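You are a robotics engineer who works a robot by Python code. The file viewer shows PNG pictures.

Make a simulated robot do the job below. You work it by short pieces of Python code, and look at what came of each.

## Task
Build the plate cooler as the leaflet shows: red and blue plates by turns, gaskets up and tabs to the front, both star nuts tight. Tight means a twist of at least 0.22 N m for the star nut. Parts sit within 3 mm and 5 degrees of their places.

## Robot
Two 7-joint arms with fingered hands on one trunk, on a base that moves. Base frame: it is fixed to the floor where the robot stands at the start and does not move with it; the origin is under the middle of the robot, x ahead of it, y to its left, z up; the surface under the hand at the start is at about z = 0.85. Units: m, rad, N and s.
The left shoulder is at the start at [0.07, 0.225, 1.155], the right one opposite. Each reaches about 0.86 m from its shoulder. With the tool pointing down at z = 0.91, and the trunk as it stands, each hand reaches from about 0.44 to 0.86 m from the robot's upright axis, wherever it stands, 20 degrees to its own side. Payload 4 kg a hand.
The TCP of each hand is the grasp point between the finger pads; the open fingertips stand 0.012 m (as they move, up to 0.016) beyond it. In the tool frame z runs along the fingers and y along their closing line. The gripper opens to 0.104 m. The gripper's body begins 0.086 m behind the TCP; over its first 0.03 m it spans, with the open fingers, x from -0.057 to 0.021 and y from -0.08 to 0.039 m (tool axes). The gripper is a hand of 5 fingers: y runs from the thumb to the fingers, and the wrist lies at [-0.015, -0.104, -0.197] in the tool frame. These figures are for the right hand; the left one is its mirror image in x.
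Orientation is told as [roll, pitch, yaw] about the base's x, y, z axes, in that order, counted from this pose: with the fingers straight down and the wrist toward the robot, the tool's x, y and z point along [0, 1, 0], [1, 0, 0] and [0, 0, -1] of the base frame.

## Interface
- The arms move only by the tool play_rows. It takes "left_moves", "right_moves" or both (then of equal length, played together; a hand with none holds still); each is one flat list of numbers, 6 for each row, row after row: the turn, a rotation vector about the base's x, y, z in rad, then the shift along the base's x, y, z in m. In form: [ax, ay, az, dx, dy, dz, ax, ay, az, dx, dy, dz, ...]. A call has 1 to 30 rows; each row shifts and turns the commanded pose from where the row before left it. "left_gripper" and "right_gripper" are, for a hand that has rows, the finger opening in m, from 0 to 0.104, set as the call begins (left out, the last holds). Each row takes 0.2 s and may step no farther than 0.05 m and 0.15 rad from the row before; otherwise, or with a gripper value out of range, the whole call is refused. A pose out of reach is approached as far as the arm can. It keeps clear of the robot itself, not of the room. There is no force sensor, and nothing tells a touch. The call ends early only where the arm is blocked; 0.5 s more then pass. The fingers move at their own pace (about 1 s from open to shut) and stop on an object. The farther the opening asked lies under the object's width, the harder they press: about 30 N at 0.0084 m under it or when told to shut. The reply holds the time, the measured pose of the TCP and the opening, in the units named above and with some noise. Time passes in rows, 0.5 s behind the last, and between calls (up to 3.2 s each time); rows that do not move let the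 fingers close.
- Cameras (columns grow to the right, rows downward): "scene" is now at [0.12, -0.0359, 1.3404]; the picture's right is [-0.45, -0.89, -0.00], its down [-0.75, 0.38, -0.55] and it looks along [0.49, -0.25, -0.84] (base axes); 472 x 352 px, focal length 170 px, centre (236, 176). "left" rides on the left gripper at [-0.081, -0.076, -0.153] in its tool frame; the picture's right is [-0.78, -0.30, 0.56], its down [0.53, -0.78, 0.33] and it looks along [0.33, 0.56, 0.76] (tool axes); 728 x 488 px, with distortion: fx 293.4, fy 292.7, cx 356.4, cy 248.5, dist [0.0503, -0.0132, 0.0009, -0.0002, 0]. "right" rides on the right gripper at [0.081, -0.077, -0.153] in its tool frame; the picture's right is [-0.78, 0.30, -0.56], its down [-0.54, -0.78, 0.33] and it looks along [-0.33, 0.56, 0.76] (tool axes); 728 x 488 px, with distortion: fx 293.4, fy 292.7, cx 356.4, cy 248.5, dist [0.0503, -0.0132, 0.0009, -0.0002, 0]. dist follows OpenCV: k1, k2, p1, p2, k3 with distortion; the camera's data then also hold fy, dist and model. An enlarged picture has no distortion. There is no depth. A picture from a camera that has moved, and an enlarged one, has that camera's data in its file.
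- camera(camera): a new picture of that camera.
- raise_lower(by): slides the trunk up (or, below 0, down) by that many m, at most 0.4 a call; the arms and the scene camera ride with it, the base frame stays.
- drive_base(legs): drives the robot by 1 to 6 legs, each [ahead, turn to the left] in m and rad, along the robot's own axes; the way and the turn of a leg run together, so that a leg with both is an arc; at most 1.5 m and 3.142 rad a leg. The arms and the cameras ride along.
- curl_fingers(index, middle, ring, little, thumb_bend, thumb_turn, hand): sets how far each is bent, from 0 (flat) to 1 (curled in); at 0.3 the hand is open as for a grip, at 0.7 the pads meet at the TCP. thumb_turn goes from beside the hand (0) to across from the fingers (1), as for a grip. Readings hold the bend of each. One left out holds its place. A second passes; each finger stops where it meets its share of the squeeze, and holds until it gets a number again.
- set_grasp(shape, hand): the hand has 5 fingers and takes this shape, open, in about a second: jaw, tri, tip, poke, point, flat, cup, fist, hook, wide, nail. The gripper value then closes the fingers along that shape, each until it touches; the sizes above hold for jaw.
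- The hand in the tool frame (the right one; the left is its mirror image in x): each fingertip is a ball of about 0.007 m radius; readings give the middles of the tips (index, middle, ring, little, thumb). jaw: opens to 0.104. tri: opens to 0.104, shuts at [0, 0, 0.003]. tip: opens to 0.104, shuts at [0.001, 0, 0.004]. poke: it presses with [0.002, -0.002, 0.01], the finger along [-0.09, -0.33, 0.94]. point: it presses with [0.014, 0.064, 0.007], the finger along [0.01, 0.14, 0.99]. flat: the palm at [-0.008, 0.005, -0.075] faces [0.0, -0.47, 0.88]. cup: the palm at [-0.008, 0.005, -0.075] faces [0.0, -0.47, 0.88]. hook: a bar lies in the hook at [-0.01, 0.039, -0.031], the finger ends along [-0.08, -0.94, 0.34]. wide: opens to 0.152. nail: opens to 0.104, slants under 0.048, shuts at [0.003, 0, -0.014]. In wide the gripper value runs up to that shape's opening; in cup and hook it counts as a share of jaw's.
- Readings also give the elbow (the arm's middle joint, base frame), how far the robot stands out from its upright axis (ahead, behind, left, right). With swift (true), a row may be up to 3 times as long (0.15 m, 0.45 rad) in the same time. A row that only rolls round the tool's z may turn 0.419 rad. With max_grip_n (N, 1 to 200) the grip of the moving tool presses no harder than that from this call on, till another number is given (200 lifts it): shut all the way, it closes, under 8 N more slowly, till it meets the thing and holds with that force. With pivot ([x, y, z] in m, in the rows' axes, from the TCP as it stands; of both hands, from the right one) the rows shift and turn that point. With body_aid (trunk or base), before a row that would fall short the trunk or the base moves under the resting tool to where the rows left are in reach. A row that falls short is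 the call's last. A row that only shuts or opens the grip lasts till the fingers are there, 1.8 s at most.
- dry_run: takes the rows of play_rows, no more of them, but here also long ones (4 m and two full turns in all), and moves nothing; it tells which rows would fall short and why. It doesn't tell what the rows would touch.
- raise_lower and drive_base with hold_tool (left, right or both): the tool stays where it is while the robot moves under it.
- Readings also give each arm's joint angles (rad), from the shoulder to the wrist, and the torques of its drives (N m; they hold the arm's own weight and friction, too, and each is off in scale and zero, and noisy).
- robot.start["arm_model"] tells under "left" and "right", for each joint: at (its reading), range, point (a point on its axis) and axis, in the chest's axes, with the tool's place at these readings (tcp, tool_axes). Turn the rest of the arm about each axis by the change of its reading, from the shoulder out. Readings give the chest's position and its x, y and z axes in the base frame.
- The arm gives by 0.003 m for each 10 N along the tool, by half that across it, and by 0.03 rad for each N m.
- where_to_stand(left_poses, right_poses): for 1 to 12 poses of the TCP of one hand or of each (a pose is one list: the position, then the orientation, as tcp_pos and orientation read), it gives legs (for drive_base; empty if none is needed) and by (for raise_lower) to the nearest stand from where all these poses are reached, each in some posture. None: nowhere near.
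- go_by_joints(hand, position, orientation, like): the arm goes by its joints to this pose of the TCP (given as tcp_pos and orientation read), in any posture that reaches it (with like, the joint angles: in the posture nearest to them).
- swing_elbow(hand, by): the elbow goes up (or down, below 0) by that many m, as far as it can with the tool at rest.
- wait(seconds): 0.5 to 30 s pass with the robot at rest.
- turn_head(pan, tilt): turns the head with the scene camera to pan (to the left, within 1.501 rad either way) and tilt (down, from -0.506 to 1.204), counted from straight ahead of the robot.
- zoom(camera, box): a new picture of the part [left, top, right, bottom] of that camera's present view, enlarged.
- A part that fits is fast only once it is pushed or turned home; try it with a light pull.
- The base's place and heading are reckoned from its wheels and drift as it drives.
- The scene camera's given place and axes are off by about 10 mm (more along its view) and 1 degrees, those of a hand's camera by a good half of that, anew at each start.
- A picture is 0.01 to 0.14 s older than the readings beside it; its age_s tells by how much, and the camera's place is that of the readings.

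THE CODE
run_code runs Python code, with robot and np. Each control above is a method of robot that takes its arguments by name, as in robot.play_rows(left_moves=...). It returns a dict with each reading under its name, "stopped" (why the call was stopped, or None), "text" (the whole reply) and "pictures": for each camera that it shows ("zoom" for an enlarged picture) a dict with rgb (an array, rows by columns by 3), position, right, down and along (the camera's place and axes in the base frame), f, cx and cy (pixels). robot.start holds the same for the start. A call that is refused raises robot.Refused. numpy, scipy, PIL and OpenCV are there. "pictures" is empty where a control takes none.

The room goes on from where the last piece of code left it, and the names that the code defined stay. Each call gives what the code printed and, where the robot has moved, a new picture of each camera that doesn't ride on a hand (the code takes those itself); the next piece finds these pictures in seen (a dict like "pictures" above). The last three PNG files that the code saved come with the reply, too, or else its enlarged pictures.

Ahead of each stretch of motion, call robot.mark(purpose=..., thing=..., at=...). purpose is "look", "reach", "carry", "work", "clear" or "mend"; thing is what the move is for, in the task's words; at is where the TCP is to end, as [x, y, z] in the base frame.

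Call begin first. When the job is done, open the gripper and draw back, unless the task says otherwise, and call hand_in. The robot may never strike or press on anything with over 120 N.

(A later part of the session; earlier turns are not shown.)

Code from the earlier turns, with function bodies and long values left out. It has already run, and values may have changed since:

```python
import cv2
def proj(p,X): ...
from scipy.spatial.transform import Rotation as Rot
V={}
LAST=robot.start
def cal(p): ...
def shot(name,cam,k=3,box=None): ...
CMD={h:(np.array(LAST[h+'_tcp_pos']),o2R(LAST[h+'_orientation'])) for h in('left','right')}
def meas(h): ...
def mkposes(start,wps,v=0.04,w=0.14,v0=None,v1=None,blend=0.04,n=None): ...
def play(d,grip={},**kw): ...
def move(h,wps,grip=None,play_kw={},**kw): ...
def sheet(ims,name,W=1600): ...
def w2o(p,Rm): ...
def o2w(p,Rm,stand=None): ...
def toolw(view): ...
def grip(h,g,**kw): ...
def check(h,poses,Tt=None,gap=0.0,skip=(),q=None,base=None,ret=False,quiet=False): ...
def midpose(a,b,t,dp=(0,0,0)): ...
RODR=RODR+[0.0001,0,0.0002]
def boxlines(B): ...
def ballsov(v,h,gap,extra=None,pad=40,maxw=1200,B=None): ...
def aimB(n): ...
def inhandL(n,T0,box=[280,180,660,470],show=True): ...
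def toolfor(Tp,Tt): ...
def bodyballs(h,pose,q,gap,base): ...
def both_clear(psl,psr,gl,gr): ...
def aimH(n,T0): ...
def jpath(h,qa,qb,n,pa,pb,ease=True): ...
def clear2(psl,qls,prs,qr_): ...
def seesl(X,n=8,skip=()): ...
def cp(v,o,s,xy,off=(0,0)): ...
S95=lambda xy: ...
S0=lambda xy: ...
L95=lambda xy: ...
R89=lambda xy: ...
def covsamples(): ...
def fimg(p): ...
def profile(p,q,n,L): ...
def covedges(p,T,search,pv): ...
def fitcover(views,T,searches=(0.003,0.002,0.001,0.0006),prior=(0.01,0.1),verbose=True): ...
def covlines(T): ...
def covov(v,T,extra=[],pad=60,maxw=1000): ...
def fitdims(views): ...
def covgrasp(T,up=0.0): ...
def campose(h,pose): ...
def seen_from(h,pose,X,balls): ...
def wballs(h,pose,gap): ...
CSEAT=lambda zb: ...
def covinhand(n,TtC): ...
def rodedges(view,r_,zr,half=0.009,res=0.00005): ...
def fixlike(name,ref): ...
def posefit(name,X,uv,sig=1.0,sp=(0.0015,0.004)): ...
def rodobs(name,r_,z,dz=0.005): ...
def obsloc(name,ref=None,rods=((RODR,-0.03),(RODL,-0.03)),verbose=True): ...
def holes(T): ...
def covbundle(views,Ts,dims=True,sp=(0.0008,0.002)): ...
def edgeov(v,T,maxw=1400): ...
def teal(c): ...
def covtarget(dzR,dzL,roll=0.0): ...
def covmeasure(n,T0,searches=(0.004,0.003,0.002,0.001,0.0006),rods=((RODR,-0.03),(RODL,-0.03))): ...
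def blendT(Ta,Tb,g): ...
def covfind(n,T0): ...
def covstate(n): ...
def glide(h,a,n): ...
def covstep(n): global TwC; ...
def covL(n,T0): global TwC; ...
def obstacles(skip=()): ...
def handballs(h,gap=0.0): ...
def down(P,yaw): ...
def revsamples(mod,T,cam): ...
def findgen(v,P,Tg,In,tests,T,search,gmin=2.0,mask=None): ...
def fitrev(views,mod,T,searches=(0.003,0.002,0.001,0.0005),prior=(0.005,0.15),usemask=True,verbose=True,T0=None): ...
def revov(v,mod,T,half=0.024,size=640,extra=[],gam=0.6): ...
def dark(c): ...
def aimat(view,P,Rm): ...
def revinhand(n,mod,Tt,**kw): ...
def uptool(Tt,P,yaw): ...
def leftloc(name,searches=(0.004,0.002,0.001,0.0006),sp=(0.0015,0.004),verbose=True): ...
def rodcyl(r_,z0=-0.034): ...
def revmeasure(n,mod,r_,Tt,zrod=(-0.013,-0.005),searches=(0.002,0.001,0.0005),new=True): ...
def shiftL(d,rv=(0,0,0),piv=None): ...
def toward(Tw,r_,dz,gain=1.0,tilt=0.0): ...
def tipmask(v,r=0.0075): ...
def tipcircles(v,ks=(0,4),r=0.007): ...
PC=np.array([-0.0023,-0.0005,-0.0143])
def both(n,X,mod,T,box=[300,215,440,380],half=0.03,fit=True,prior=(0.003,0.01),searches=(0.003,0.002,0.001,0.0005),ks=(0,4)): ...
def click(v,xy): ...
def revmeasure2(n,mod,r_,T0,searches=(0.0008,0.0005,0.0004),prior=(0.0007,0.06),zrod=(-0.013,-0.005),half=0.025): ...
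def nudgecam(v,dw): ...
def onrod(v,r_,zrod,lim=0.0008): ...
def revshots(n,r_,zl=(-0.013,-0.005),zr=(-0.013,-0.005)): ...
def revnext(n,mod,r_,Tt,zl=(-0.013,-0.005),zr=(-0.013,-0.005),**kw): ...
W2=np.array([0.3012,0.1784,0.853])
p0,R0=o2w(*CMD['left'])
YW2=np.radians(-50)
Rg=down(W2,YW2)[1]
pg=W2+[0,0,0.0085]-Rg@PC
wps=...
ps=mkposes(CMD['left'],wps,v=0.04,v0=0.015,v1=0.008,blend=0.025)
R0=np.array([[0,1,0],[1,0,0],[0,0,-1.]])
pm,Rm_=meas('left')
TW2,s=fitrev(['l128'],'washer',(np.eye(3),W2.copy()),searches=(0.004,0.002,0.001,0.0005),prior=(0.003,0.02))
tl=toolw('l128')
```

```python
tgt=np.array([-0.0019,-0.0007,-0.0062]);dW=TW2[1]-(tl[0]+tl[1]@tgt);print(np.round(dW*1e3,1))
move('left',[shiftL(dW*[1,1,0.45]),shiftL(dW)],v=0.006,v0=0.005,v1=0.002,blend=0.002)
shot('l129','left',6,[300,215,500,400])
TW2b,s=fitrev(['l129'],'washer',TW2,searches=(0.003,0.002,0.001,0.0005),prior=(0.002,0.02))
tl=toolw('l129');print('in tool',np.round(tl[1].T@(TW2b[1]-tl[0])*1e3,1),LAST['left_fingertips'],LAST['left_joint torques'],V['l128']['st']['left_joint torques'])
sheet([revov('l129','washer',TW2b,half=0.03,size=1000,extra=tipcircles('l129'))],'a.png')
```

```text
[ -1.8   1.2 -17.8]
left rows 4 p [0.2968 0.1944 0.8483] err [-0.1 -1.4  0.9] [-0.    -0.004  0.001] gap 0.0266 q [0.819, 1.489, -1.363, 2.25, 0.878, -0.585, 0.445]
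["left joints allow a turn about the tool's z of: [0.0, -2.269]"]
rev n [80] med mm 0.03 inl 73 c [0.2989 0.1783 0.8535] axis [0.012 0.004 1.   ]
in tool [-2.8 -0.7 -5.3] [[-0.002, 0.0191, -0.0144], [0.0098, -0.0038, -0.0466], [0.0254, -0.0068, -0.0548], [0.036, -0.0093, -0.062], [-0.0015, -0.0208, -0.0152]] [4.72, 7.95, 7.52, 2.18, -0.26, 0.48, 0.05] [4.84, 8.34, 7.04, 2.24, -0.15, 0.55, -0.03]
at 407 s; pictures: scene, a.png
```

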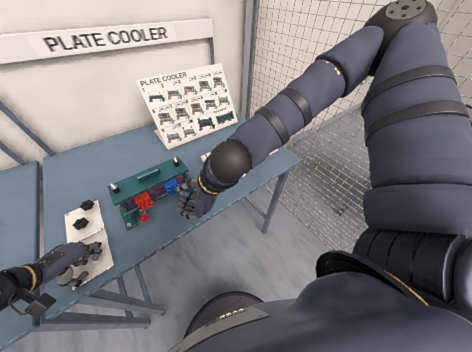

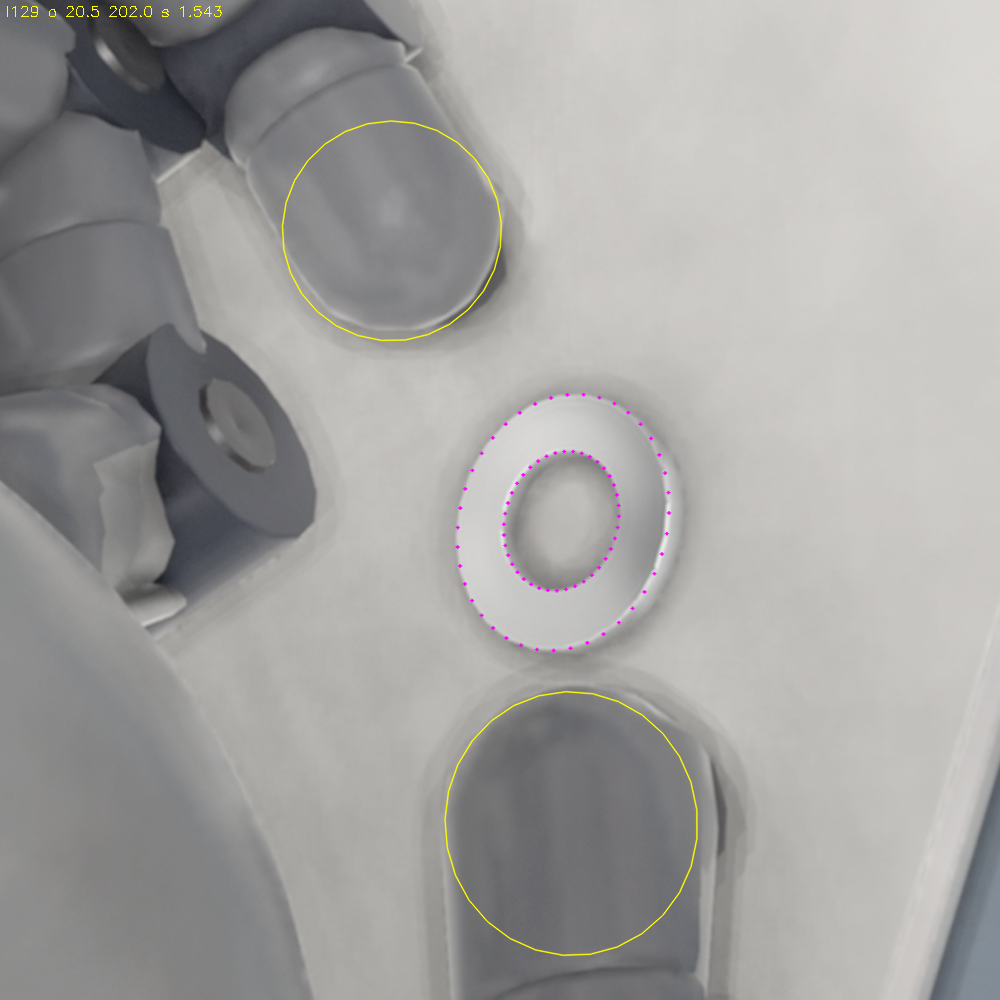

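```python
dW=tl[1]@np.array([-0.0007,0,0])+[0,0,-0.001]
play({'left':[shiftL(dW)]})
print(LAST['left_joint torques'])
grip('left',0.0,max_grip_n=5)
shot('l130','left',6,[300,215,500,400])
TW2c,s=fitrev(['l130'],'washer',TW2b,searches=(0.003,0.002,0.001,0.0005),prior=(0.002,0.1))
tl=toolw('l130');print('in tool',np.round(tl[1].T@(TW2c[1]-tl[0])*1e3,1),LAST['left_joint torques'])
sheet([revov('l130','washer',TW2c,half=0.025,size=1000,extra=tipcircles('l130'))],'a.png')
```

```text
left rows 1 p [0.2969 0.1944 0.8484] err [ 0.5 -0.9  2.1] [ 0.001 -0.006  0.001] gap 0.0266 q [0.817, 1.489, -1.363, 2.25, 0.876, -0.585, 0.445]
["left joints allow a turn about the tool's z of: [0.0, -2.269]"]
[4.65, 7.56, 7.34, 2.05, -0.22, 0.6, 0.07]
left rows 1 p [0.296  0.1938 0.8474] err [-0.4 -1.5  1.1] [-0.    -0.004  0.001] gap 0.0086 q [0.817, 1.487, -1.363, 2.251, 0.873, -0.585, 0.45]
["left joints allow a turn about the tool's z of: [0.0, -2.269]"]
tips [[-0.0044, 0.0111, -0.0135], [0.0077, -0.0037, -0.0513], [0.0252, -0.0073, -0.0584], [0.0362, -0.0076, -0.0656], [-0.0027, -0.0144, -0.0154]] bend [0.74, 0.95, 0.97, 0.99, 0.5, 1.0]
rev n [53] med mm 0.08 inl 50 c [0.2995 0.1779 0.8521] axis [0.012 0.022 1.   ]
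in tool [-2.  -1.  -5.2] [5.09, 8.55, 7.19, 2.46, -0.05, 0.36, 0.0]
at 409 s; pictures: scene, a.png
```

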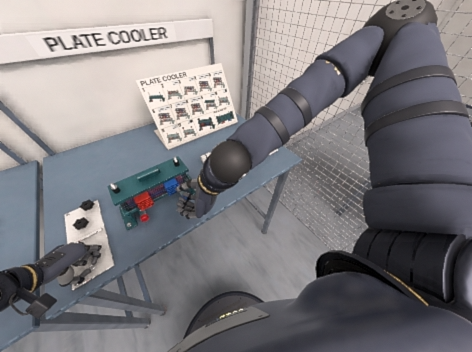

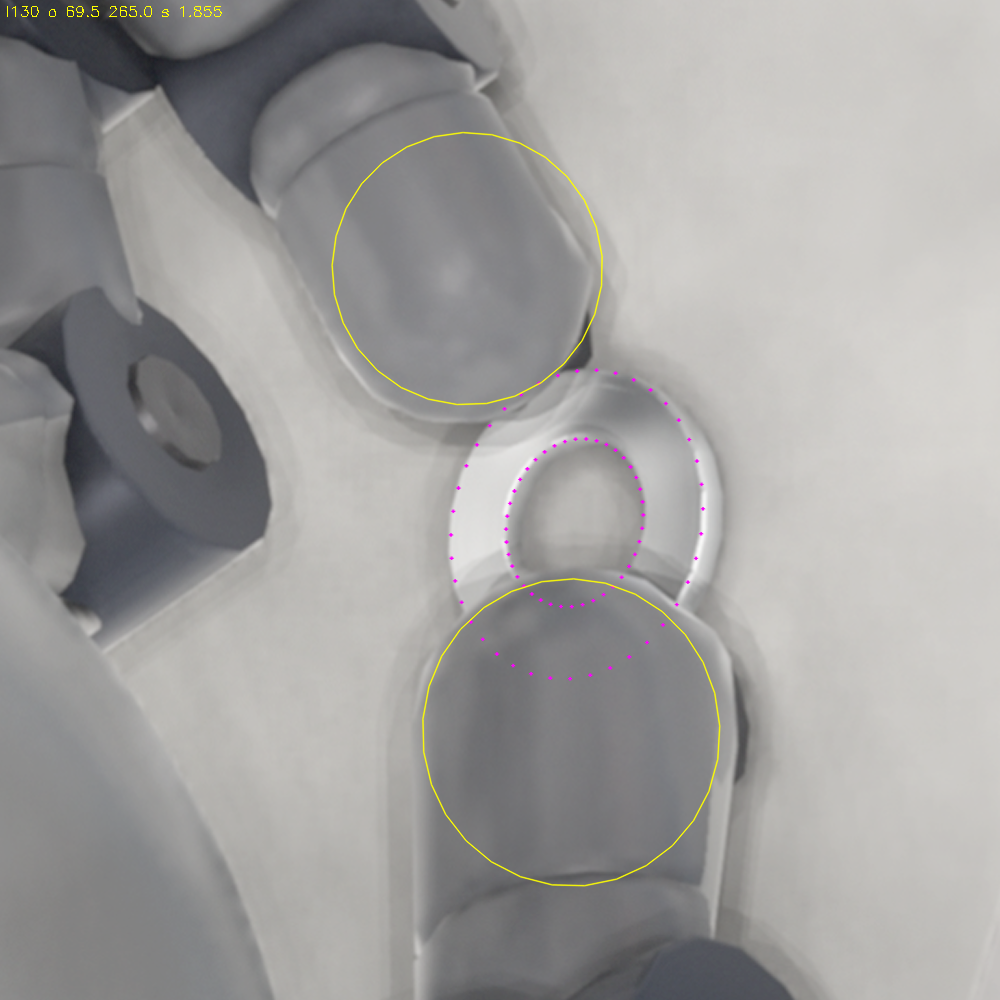

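```python
robot.mark(purpose='carry',thing='washer 2',at=[0.39,-0.143,1.005])
play({'left':[shiftL([0,0,0.008*k]) for k in(1,2,3)]})
TtW2=(tl[1].T@TW2c[0],tl[1].T@(TW2c[1]-tl[0]))
shot('l131','left',6,[300,215,500,400]);tl=toolw('l131')
TW2d,s=fitrev(['l131'],'washer',(tl[1]@TtW2[0],tl[0]+tl[1]@TtW2[1]),searches=(0.003,0.002,0.001,0.0005),prior=(0.002,0.15))
print('in tool',np.round(tl[1].T@(TW2d[1]-tl[0])*1e3,1),np.round(tl[1].T@TW2d[0][:,2],3),LAST['left_fingertips'])
sheet([revov('l131','washer',TW2d,half=0.025,size=1000,extra=tipcircles('l131'))],'a.png')
```

```text
left rows 3 p [0.2955 0.196  0.8726] err [-0.9  0.7  2.3] [ 0.001 -0.006  0.001] gap 0.008 q [0.852, 1.525, -1.326, 2.295, 0.96, -0.628, 0.408]
["left joints allow a turn about the tool's z of: [3.665, -2.269]"]
rev n [48] med mm 0.09 inl 39 c [0.2973 0.1779 0.8767] axis [ 0.024 -0.009  1.   ]
in tool [-1.8 -0.9 -4.6] [ 0.016  0.025 -1.   ] [[-0.0036, 0.0101, -0.0126], [0.0071, -0.0037, -0.0572], [0.0251, -0.0044, -0.0646], [0.0371, -0.0062, -0.0683], [-0.0027, -0.0144, -0.0154]]
at 410 s; pictures: scene, a.png
```

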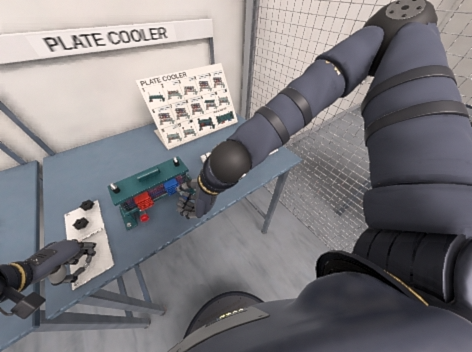

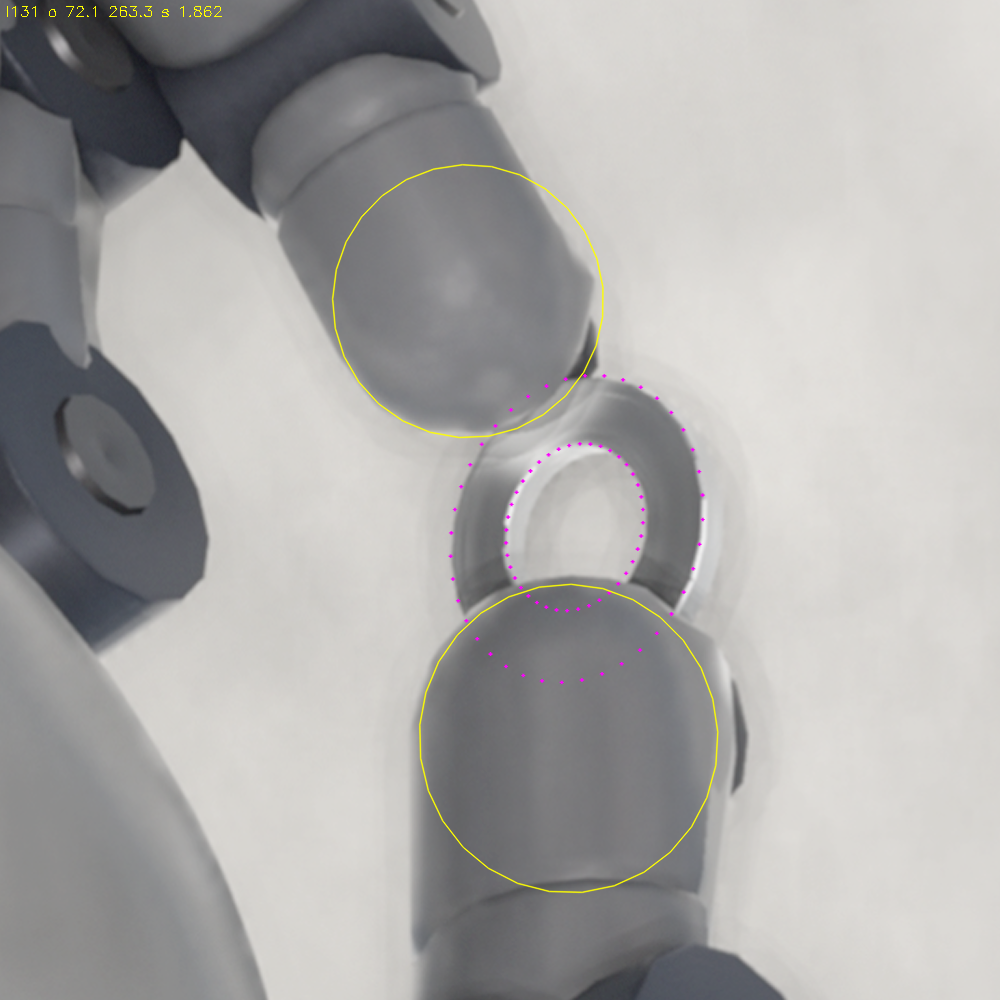

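```python
TtW2=(tl[1].T@TW2d[0],tl[1].T@(TW2d[1]-tl[0]))
for n in range(104,117):
    v='l%d'%n
    if v in V:
        p,Rm=toolw(v);st=V[v]['st'];print(v,np.round(p,4),'yaw %.1f'%np.degrees(np.arctan2(Rm[1,1],Rm[0,1])),st['left_tcp_pos'],st['left_joint angles'])
pc_,Rc_=o2w(*CMD['left'])
for yw in(-70,-62,-55):
    pe,Re=uptool(TtW2,RODR+[0,0,0.010],np.radians(yw))
    wps=[w2o(np.array([0.315,0.17,0.97]),Rc_),w2o(np.array([0.385,0.075,1.06]),midpose((pc_,Rc_),(pe,Re),0.3)[1]),w2o(np.array([pe[0]+0.003,pe[1]+0.03,1.05]),Re),w2o(pe+[0,0,0.012],Re),w2o(pe,Re)]
    ps=mkposes(CMD['left'],wps,v=0.035,v0=0.012,v1=0.005,blend=0.04);print(yw);check('left',ps,gap=0.01)
```

```text
l104 [ 0.4003 -0.0689  1.0319] yaw 0.5 [0.403, -0.0511, 1.0305] [1.372, 0.436, -1.255, 1.883, 0.723, -1.861, 1.492]
l105 [ 0.3978 -0.0672  1.0317] yaw 3.2 [0.3991, -0.0488, 1.0325] [1.419, 0.45, -1.316, 1.899, 0.763, -1.85, 1.588]
l106 [ 0.3956 -0.0675  1.0176] yaw 3.3 [0.3966, -0.0491, 1.0167] [1.391, 0.452, -1.321, 1.894, 0.756, -1.833, 1.592]
l107 [ 0.3963 -0.0682  0.9878] yaw 3.4 [0.3983, -0.0489, 0.9871] [1.337, 0.456, -1.353, 1.888, 0.7, -1.792, 1.609]
l108 [0.339  0.1635 0.9109] yaw -70.0 [0.3342, 0.1797, 0.9102] [0.976, 1.414, -1.223, 2.094, 1.576, -0.789, -0.346]
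l109 [0.3385 0.167  0.9109] yaw -69.9 [0.3335, 0.186, 0.9115] [0.956, 1.428, -1.204, 2.093, 1.593, -0.789, -0.367]
l110 [ 0.3885 -0.1612  1.0415] yaw -77.6 [0.3938, -0.1441, 1.0397] [1.452, 0.405, -1.265, 1.497, 1.475, -1.175, 0.005]
l111 [ 0.388  -0.1591  1.0284] yaw -77.6 [0.394, -0.1414, 1.0274] [1.429, 0.415, -1.272, 1.51, 1.459, -1.157, 0.003]
l112 [ 0.3875 -0.1592  1.0201] yaw -77.6 [0.3934, -0.1417, 1.0185] [1.414, 0.417, -1.276, 1.513, 1.447, -1.145, 0.003]
l113 [ 0.3886 -0.1589  0.9933] yaw -77.6 [0.3945, -0.1418, 0.9904] [1.367, 0.421, -1.292, 1.511, 1.414, -1.107, -0.01]
l114 [0.3836 0.1819 0.9135] yaw -100.0 [0.3783, 0.2, 0.9133] [0.995, 1.22, -1.11, 1.695, 1.96, -1.196, -1.148]
l115 [0.3857 0.1818 0.9095] yaw -109.9 [0.3795, 0.2013, 0.9101] [0.997, 1.162, -1.089, 1.625, 1.967, -1.323, -1.306]
l116 [0.3967 0.027  1.0362] yaw -57.9 [0.3965, 0.0447, 1.0366] [1.323, 0.981, -1.155, 2.002, 1.318, -1.143, 0.281]
-70
rows 18 near: [('hand', 'rodR', -1, 17), ('hand', 'sl2', 8, 17), ('hand', 'trayp', 23, 0), ('hand', 'table', 25, 0), ('hand', 'cov', 28, 17), ('hand', 'rodL', 38, 9), ('hand', 'stack', 40, 17), ('hand', 'handle', 41, 17)]
  ik err max 0.0000 margin 0.18 q end [ 1.39  0.43 -1.28  1.6   1.25 -1.14  0.22]
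-62
rows 18 near: [('hand', 'rodR', -2, 17), ('hand', 'sl2', 8, 17), ('hand', 'trayp', 23, 0), ('hand', 'table', 25, 0), ('hand', 'cov', 28, 17), ('hand', 'rodL', 38, 9), ('hand', 'stack', 40, 17), ('hand', 'handle', 42, 17)]
  ik err max 0.0000 margin 0.18 q end [ 1.4   0.43 -1.31  1.65  1.15 -1.16  0.43]
-55
rows 18 near: [('hand', 'rodR', -2, 17), ('hand', 'sl2', 8, 17), ('hand', 'trayp', 23, 0), ('hand', 'table', 25, 0), ('hand', 'cov', 28, 17), ('hand', 'rodL', 38, 8), ('hand', 'stack', 40, 17), ('hand', 'handle', 43, 17), ('hand', 'other', 50, 17)]
  ik err max 0.0000 margin 0.18 q end [ 1.43  0.42 -1.34  1.68  1.08 -1.19  0.6 ]
at 410 s; pictures: none, as the robot has not moved
```

```python
pe,Re=uptool(TtW2,RODR+[0,0,0.009],np.radians(-70))
wps=[w2o(np.array([0.315,0.17,0.97]),Rc_),w2o(np.array([0.385,0.075,1.06]),midpose((pc_,Rc_),(pe,Re),0.3)[1]),w2o(np.array([pe[0]+0.003,pe[1]+0.03,1.05]),Re),w2o(pe+[0,0,0.012],Re),w2o(pe,Re)]
ps=mkposes(CMD['left'],wps,v=0.035,v0=0.012,v1=0.005,blend=0.04);play({'left':ps})
TtW2n,TwW2=revnext(132,'washer',RODR,TtW2,zl=(-0.012,-0.003),zr=(-0.012,-0.003))
```

```text
left rows 18 p [ 0.3958 -0.144   1.0135] err [0.4 0.1 1. ] [ 0.001 -0.007  0.003] gap 0.0083 q [1.36, 0.421, -1.25, 1.607, 1.222, -1.154, 0.218]
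["left joints allow a turn about the tool's z of: [1.745, -2.793]"]
rev n [49, 70] med mm 0.09 inl 98 c [ 0.3878 -0.1611  1.0182] axis [-0.068  0.086  0.994]
rod offsets [-0.0, -0.02] bottom - tip [ 0.16  0.56 10.12] tilt deg [-3.9  4.9]
in tool [-1.5 -1.2 -4.6] [-0.01  -0.076 -0.997] tq [14.25, 0.06, 9.56, 1.61, -0.21, 0.63, 0.05]
at 414 s; pictures: scene, a.png
```

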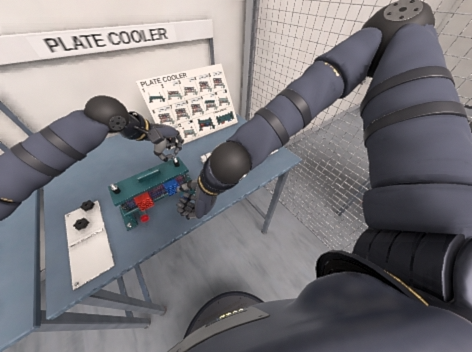

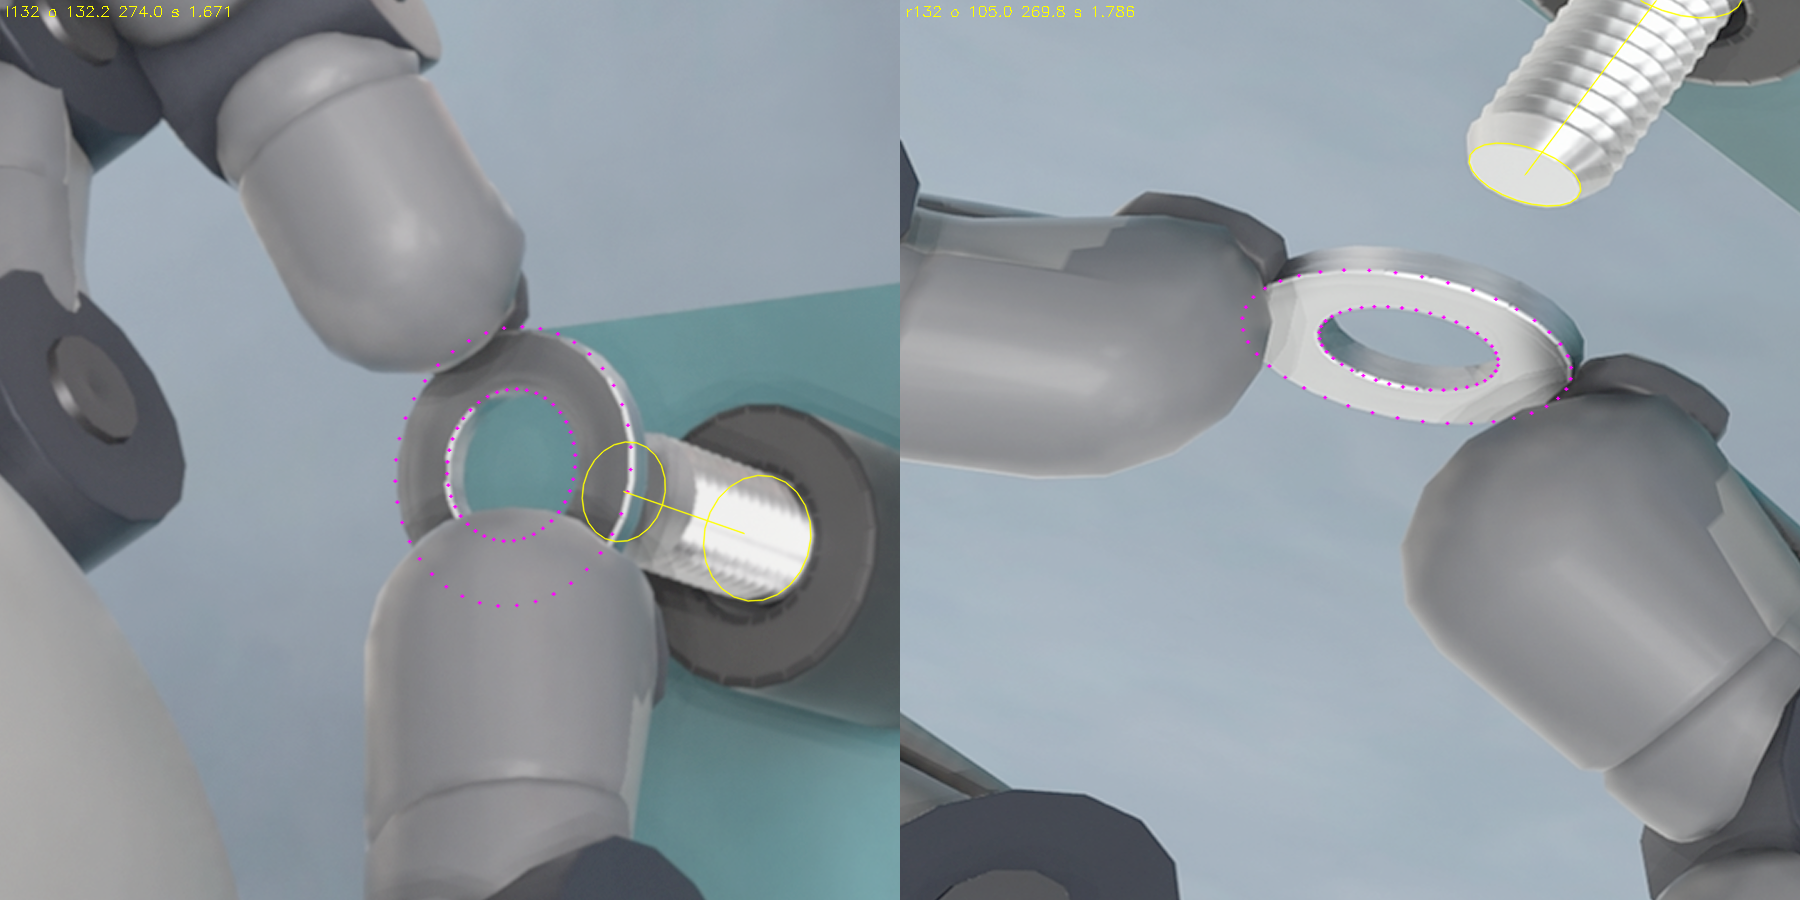

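```python
glide('left',toward(TwW2,RODR,0.002,0.8,0.8),3)
TtW2n,TwW2=revnext(133,'washer',RODR,TtW2n,zl=(-0.013,-0.006),zr=(-0.012,-0.003))
```

```text
left rows 3 p [ 0.3946 -0.1429  1.004 ] err [-0.4  1.2 -0.2] [-0.     0.001  0.003] gap 0.0083 q [1.374, 0.377, -1.262, 1.531, 1.279, -1.216, 0.188]
["left joints allow a turn about the tool's z of: [1.571, -2.618]"]
rev n [49, 66] med mm 0.07 inl 99 c [ 0.3875 -0.1606  1.009 ] axis [-0.016  0.023  1.   ]
rod offsets [0.65, 0.03] bottom - tip [-0.14  1.07  0.96] tilt deg [-0.9  1.3]
in tool [-1.1 -0.9 -3.9] [-0.015 -0.082 -0.997] tq [15.23, -0.3, 9.6, 1.27, -0.1, 0.48, -0.01]
at 415 s; pictures: scene, a.png
```

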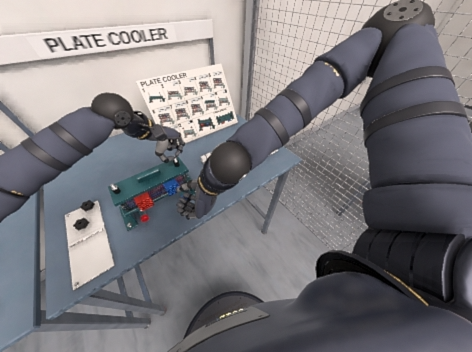

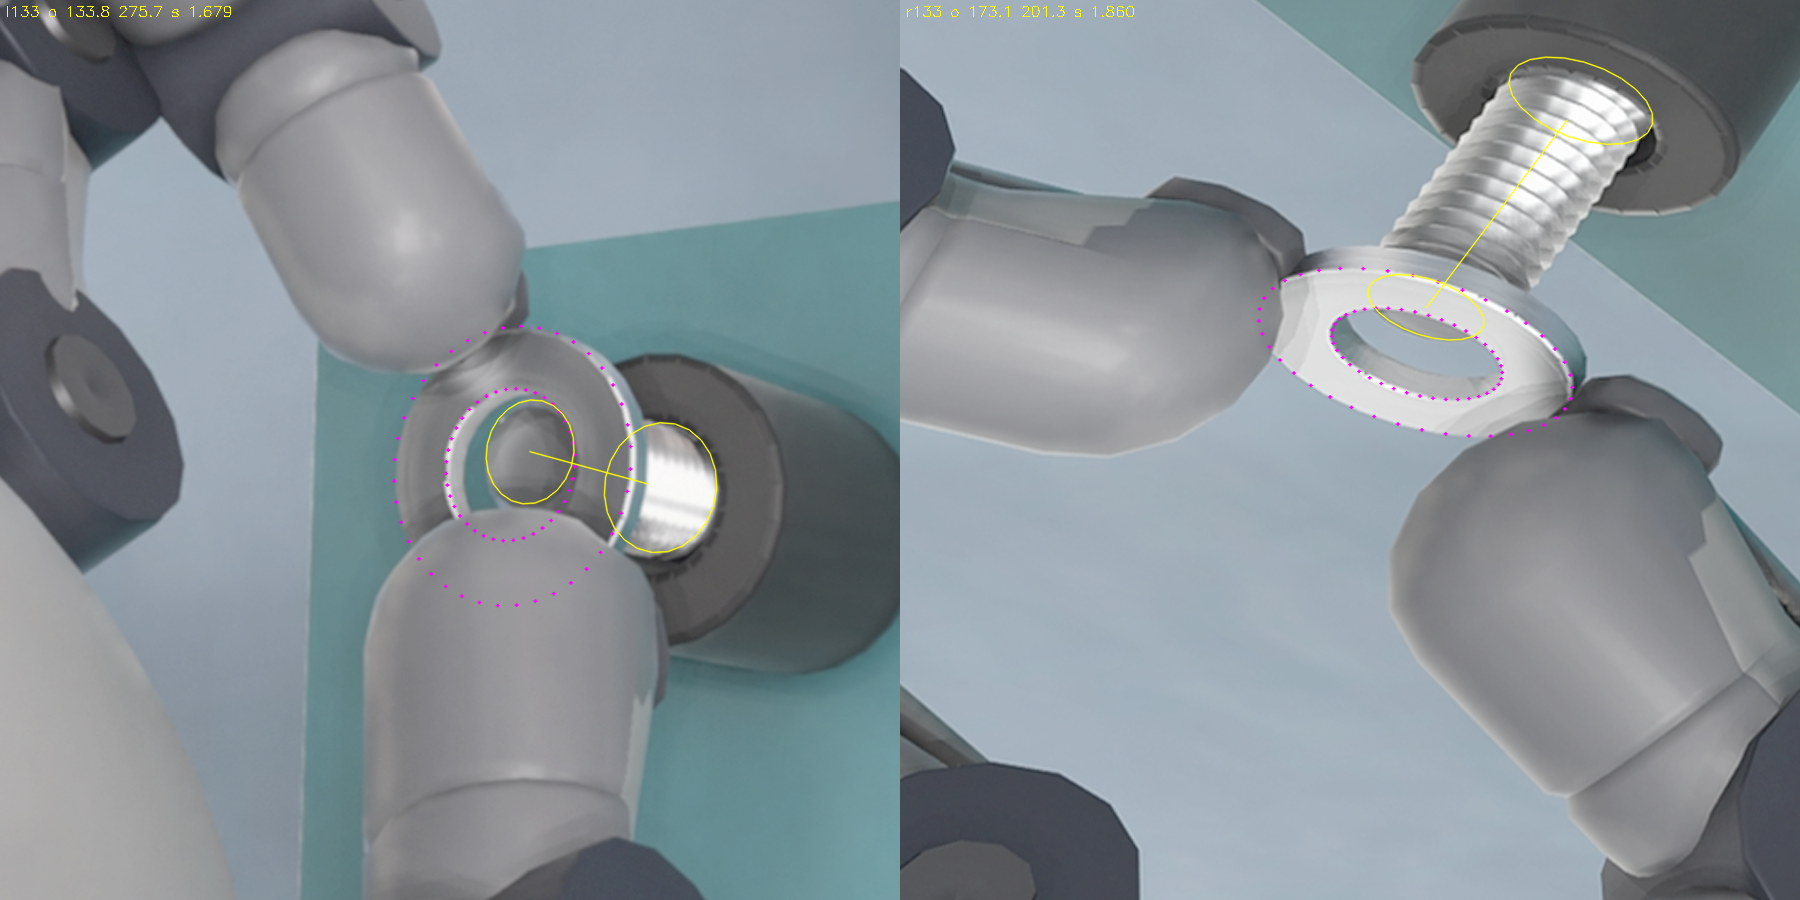

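```python
play({'left':[toward(TwW2,RODR,dz,1.0) for dz in(0.0008,-0.0005,-0.003,-0.006)]})
TtW2n,TwW2=revnext(134,'washer',RODR,TtW2n,zl=None,zr=(-0.013,-0.009))
```

```text
left rows 4 p [ 0.395  -0.1444  0.9977] err [-0.1  0.8  0.4] [-0.     0.001  0.003] gap 0.0084 q [1.381, 0.379, -1.288, 1.525, 1.285, -1.192, 0.192]
["left joints allow a turn about the tool's z of: [1.571, -2.618]"]
rev n [43, 50] med mm 0.09 inl 78 c [ 0.3876 -0.1623  1.0031] axis [ 0.088 -0.034  0.996]
rod offsets [4.2, -0.02] bottom - tip [-0.04 -0.62 -5.01] tilt deg [ 5. -2.]
in tool [-1.3 -0.6 -4.3] [ 0.061  0.008 -0.998] tq [14.46, -0.98, 9.26, 1.53, -0.07, 0.75, 0.12]
at 416 s; pictures: scene, a.png
```

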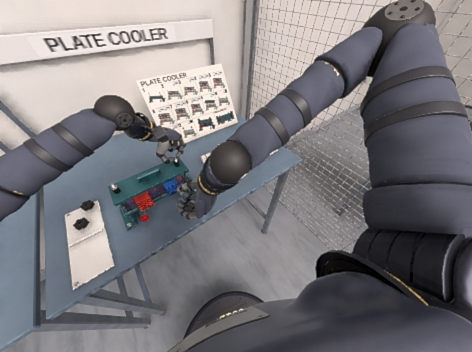

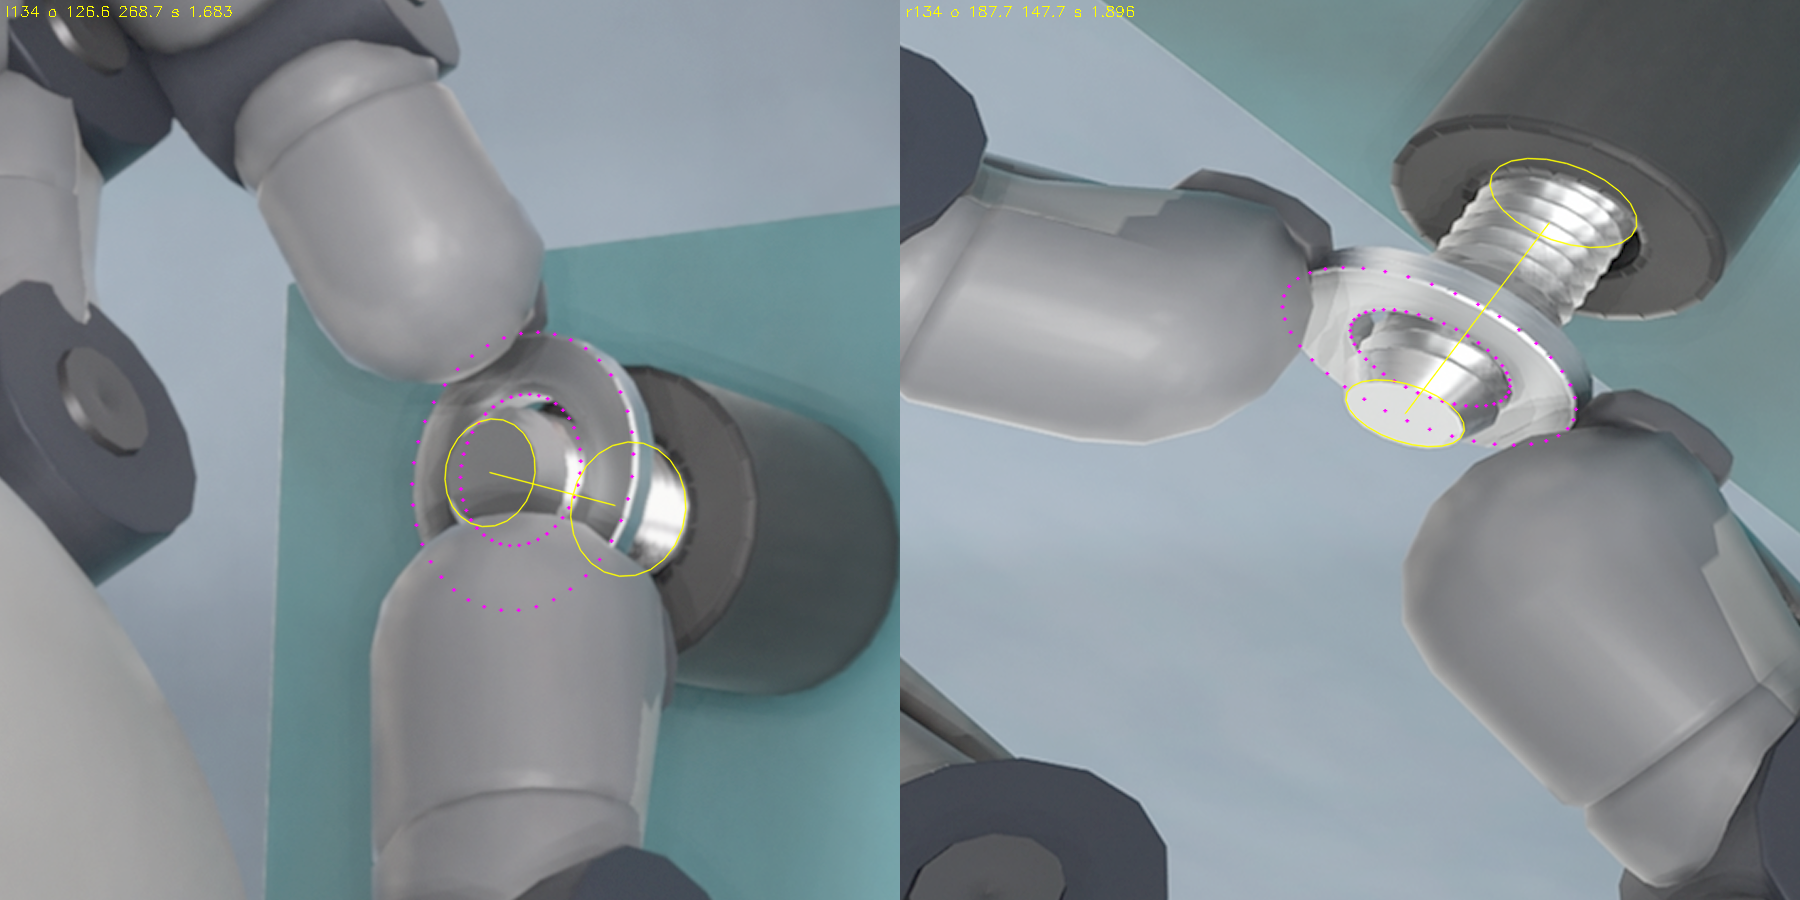

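```python
play({'left':[toward(TwW2,RODR,dz,0.6) for dz in(-0.007,-0.009)]})
robot.mark(purpose='clear',thing='washer 2',at=[0.395,-0.144,0.994])
grip('left',0.03)
revshots(135,RODR,None,None)
Tseat=(np.eye(3),RODR+[0,0,-0.0144])
sheet([revov(v,'washer',Tseat,half=0.03,size=900) for v in('l135','r135')],'a.png',1900)
```

```text
left rows 2 p [ 0.3939 -0.1454  0.9935] err [-1.3 -0.6  0.2] [-0.001 -0.001  0.003] gap 0.0084 q [1.374, 0.38, -1.29, 1.527, 1.279, -1.187, 0.19]
["left joints allow a turn about the tool's z of: [1.571, -2.618]"]
left rows 1 p [ 0.394  -0.1456  0.9935] err [-1.2 -0.8  0.2] [ 0.001 -0.001  0.004] gap 0.0306 q [1.374, 0.379, -1.29, 1.527, 1.279, -1.187, 0.192]
["left joints allow a turn about the tool's z of: [1.571, -2.618]"]
tips [[-0.0028, 0.0224, -0.0137], [0.0086, -0.0034, -0.048], [0.0253, -0.008, -0.0559], [0.0375, -0.0077, -0.0637], [-0.0023, -0.0226, -0.0146]] bend [0.7, 0.93, 0.96, 0.97, 0.5, 1.0]
at 419 s; pictures: scene, a.png
```

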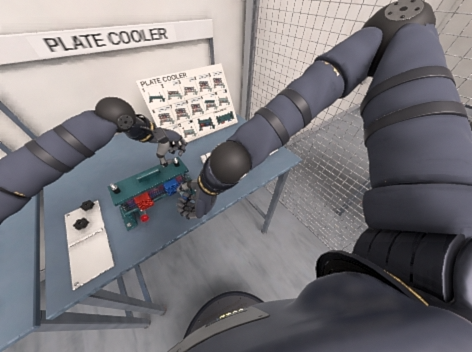

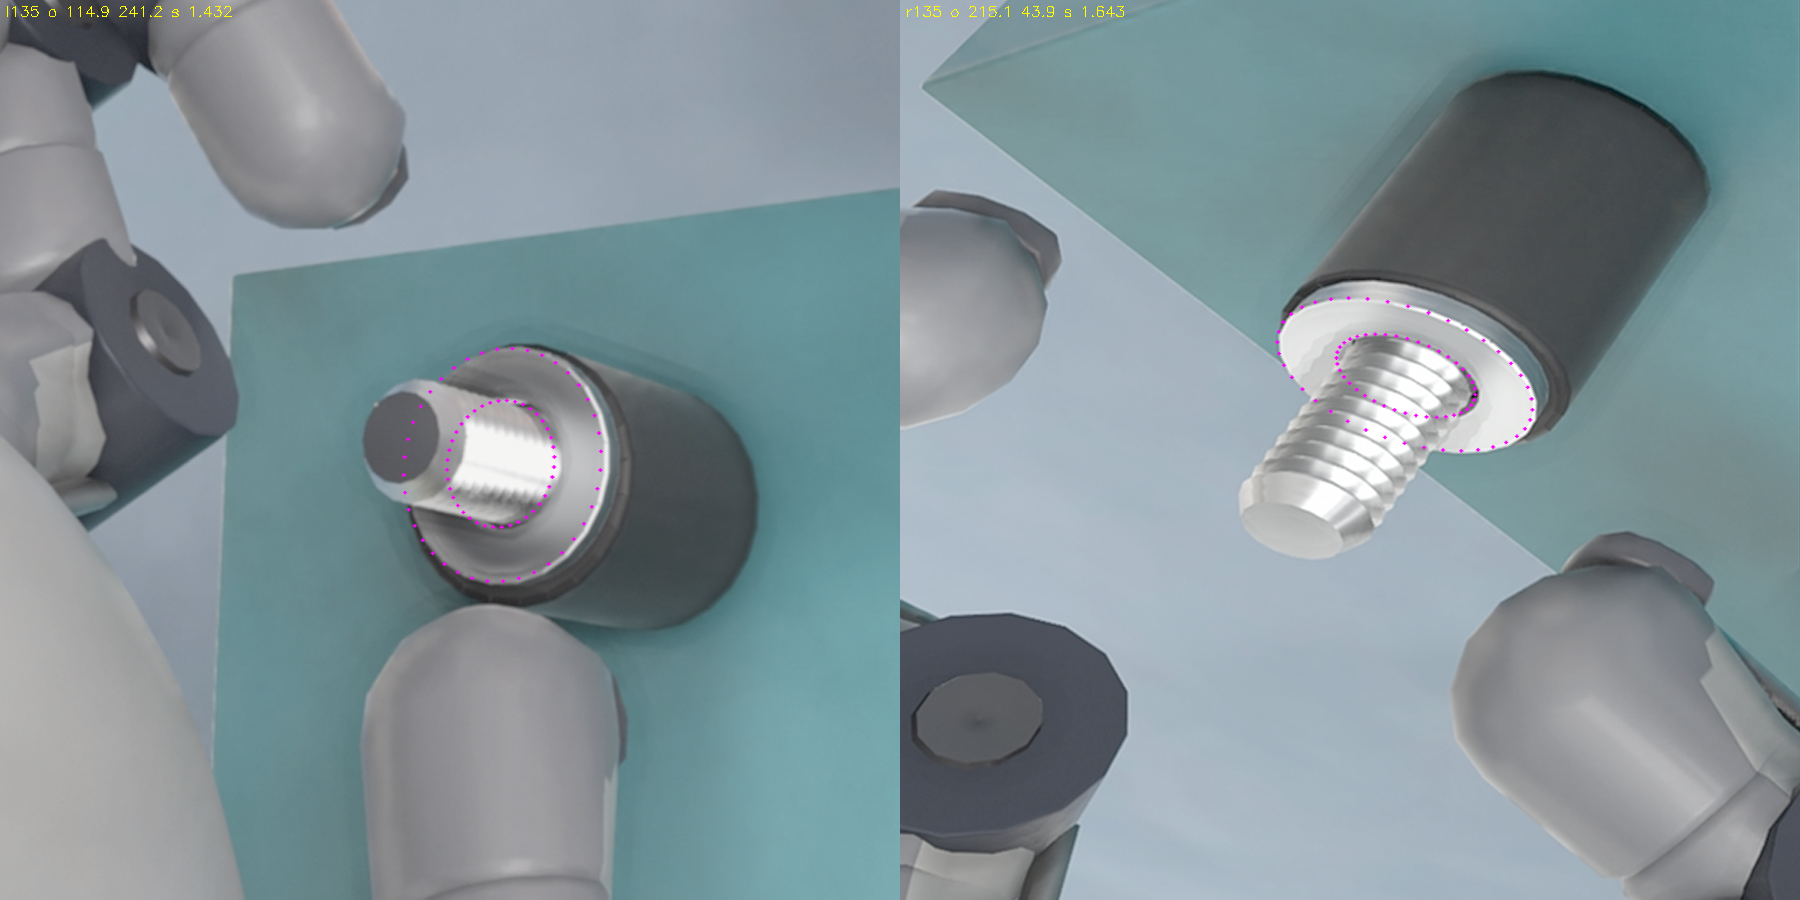

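```python
print([k for k in V if not k[1:2].isdigit()][:80])
p=shot('leaf9','scene',6,[130,58,245,152])
from PIL import Image
Image.fromarray(cv2.resize(p['rgb'],None,fx=2,fy=2,interpolation=cv2.INTER_CUBIC)).save('a.png')
```

```text
['zr69', 'zl69', 'zr69b', 'zl69b', 'zr70', 'zl70', 'rref']
at 419 s; pictures: a.png
```

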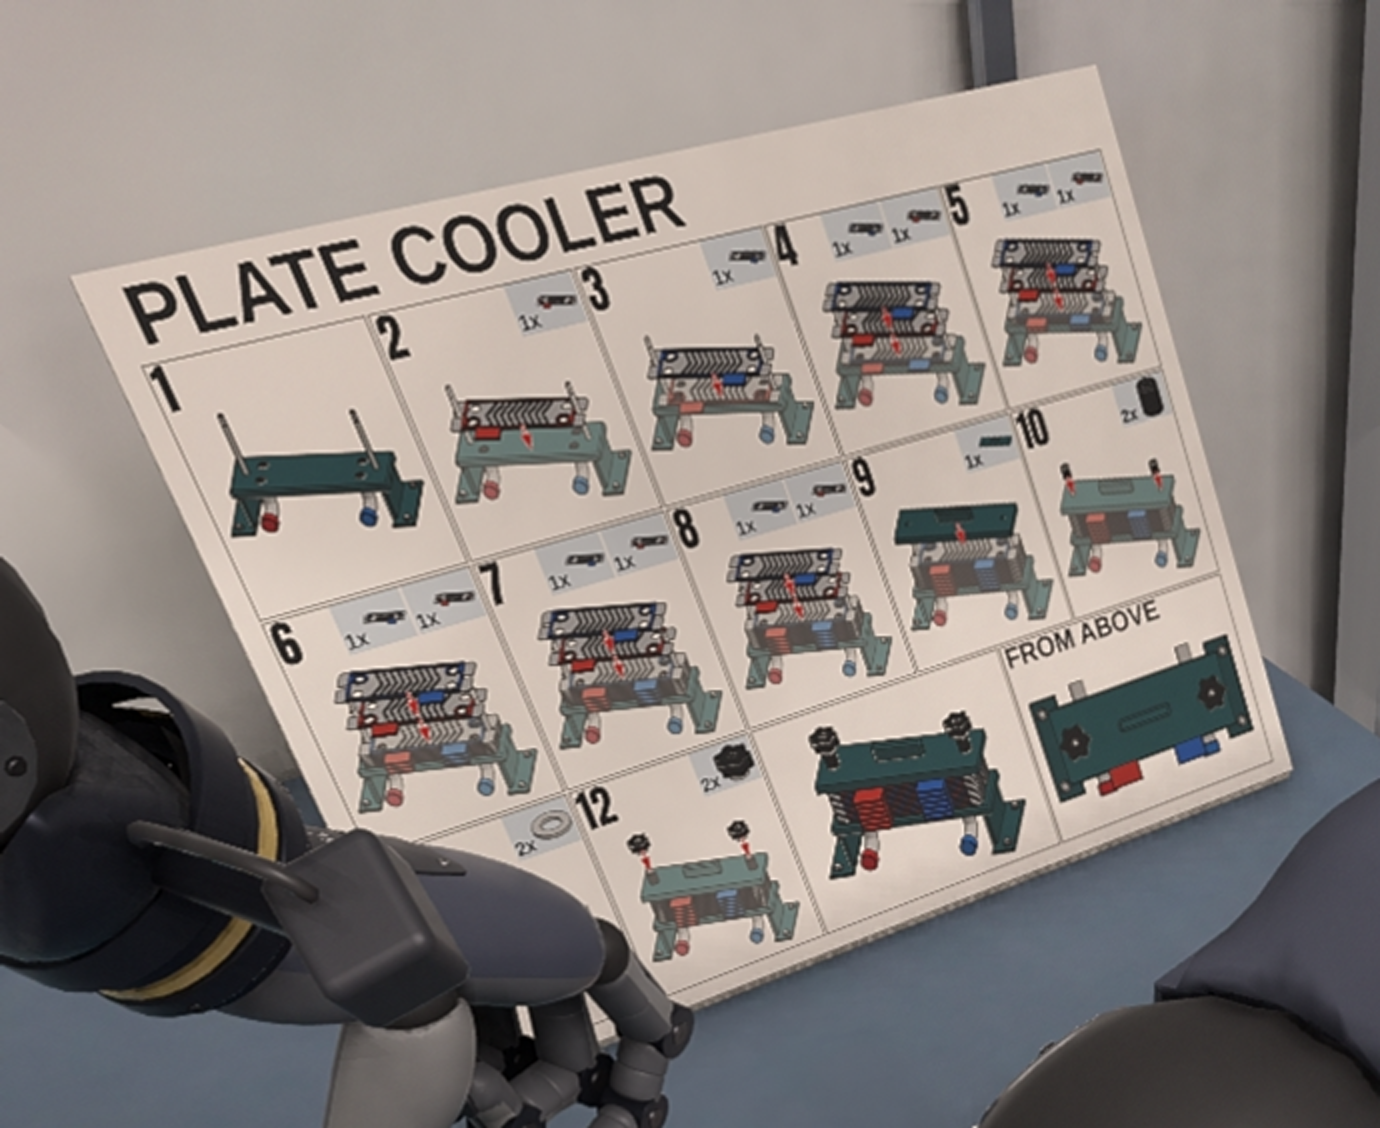

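```python
N1=np.array([0.5175,0.1407,0.875]);N2=np.array([0.4537,0.1703,0.875])
cands=[]
for k,v in V.items():
    try:q=cal(v)
    except Exception:continue
    for j,N in enumerate((N1,N2)):
        d=(N-q['position'])@q['along']
        if d<0.05:continue
        uv=proj(q,N-[0,0,0.01])[0];H_,W_=q['rgb'].shape[:2];r=0.02*q['f']/d
        if r<uv[0]<W_-r and r<uv[1]<H_-r:
            e=np.degrees(np.arcsin((q['position']-N)[2]/np.linalg.norm(q['position']-N)));cands.append((round(r),k,j,round(e)))
cands.sort(reverse=True);print(cands[:40])
T_=[revov(k,None,(np.eye(3),(N1,N2)[j]-[0,0,0.018]),half=0.03,size=470,gam=0.45) for r,k,j,e in cands[:12]]
sheet(T_,'a.png',1900)
```

```text
[(163, 'l121', 1, 44), (155, 'l114', 1, 49), (149, 'l120', 1, 49), (90, 'r46b', 0, 77), (87, 'l95t', 1, 74), (75, 'l120w', 1, 49), (73, 'l95t', 0, 64), (71, 'rref', 1, 27), (71, 'rref', 0, 26), (71, 'r97b', 0, 26), (71, 'r97', 0, 26), (71, 'r123', 1, 27), (71, 'r122', 1, 27), (71, 'r121', 1, 27), (70, 'r97b', 1, 27), (70, 'r97', 1, 27), (69, 'r45', 1, 73), (67, 'r45', 0, 84), (65, 'l120w', 0, 41), (64, 'l125w', 1, 50), (62, 'l124w', 1, 51), (60, 'l119w', 0, 46), (60, 'l103', 1, 42), (60, 'l102', 1, 42), (59, 'l99', 1, 43), (59, 'l104', 1, 41), (59, 'l101', 1, 42), (59, 'l100', 1, 42), (58, 'l105', 1, 41), (56, 'l77', 0, 65), (56, 'l118w', 0, 49), (55, 'r89', 1, 63), (55, 'r88', 1, 63), (55, 'l99', 0, 42), (55, 'l127w', 0, 45), (55, 'l126w', 0, 45), (55, 'l125w', 0, 46), (55, 'l117w', 0, 50), (55, 'l105', 0, 41), (55, 'l104', 0, 41)]
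at 419 s; pictures: a.png
```

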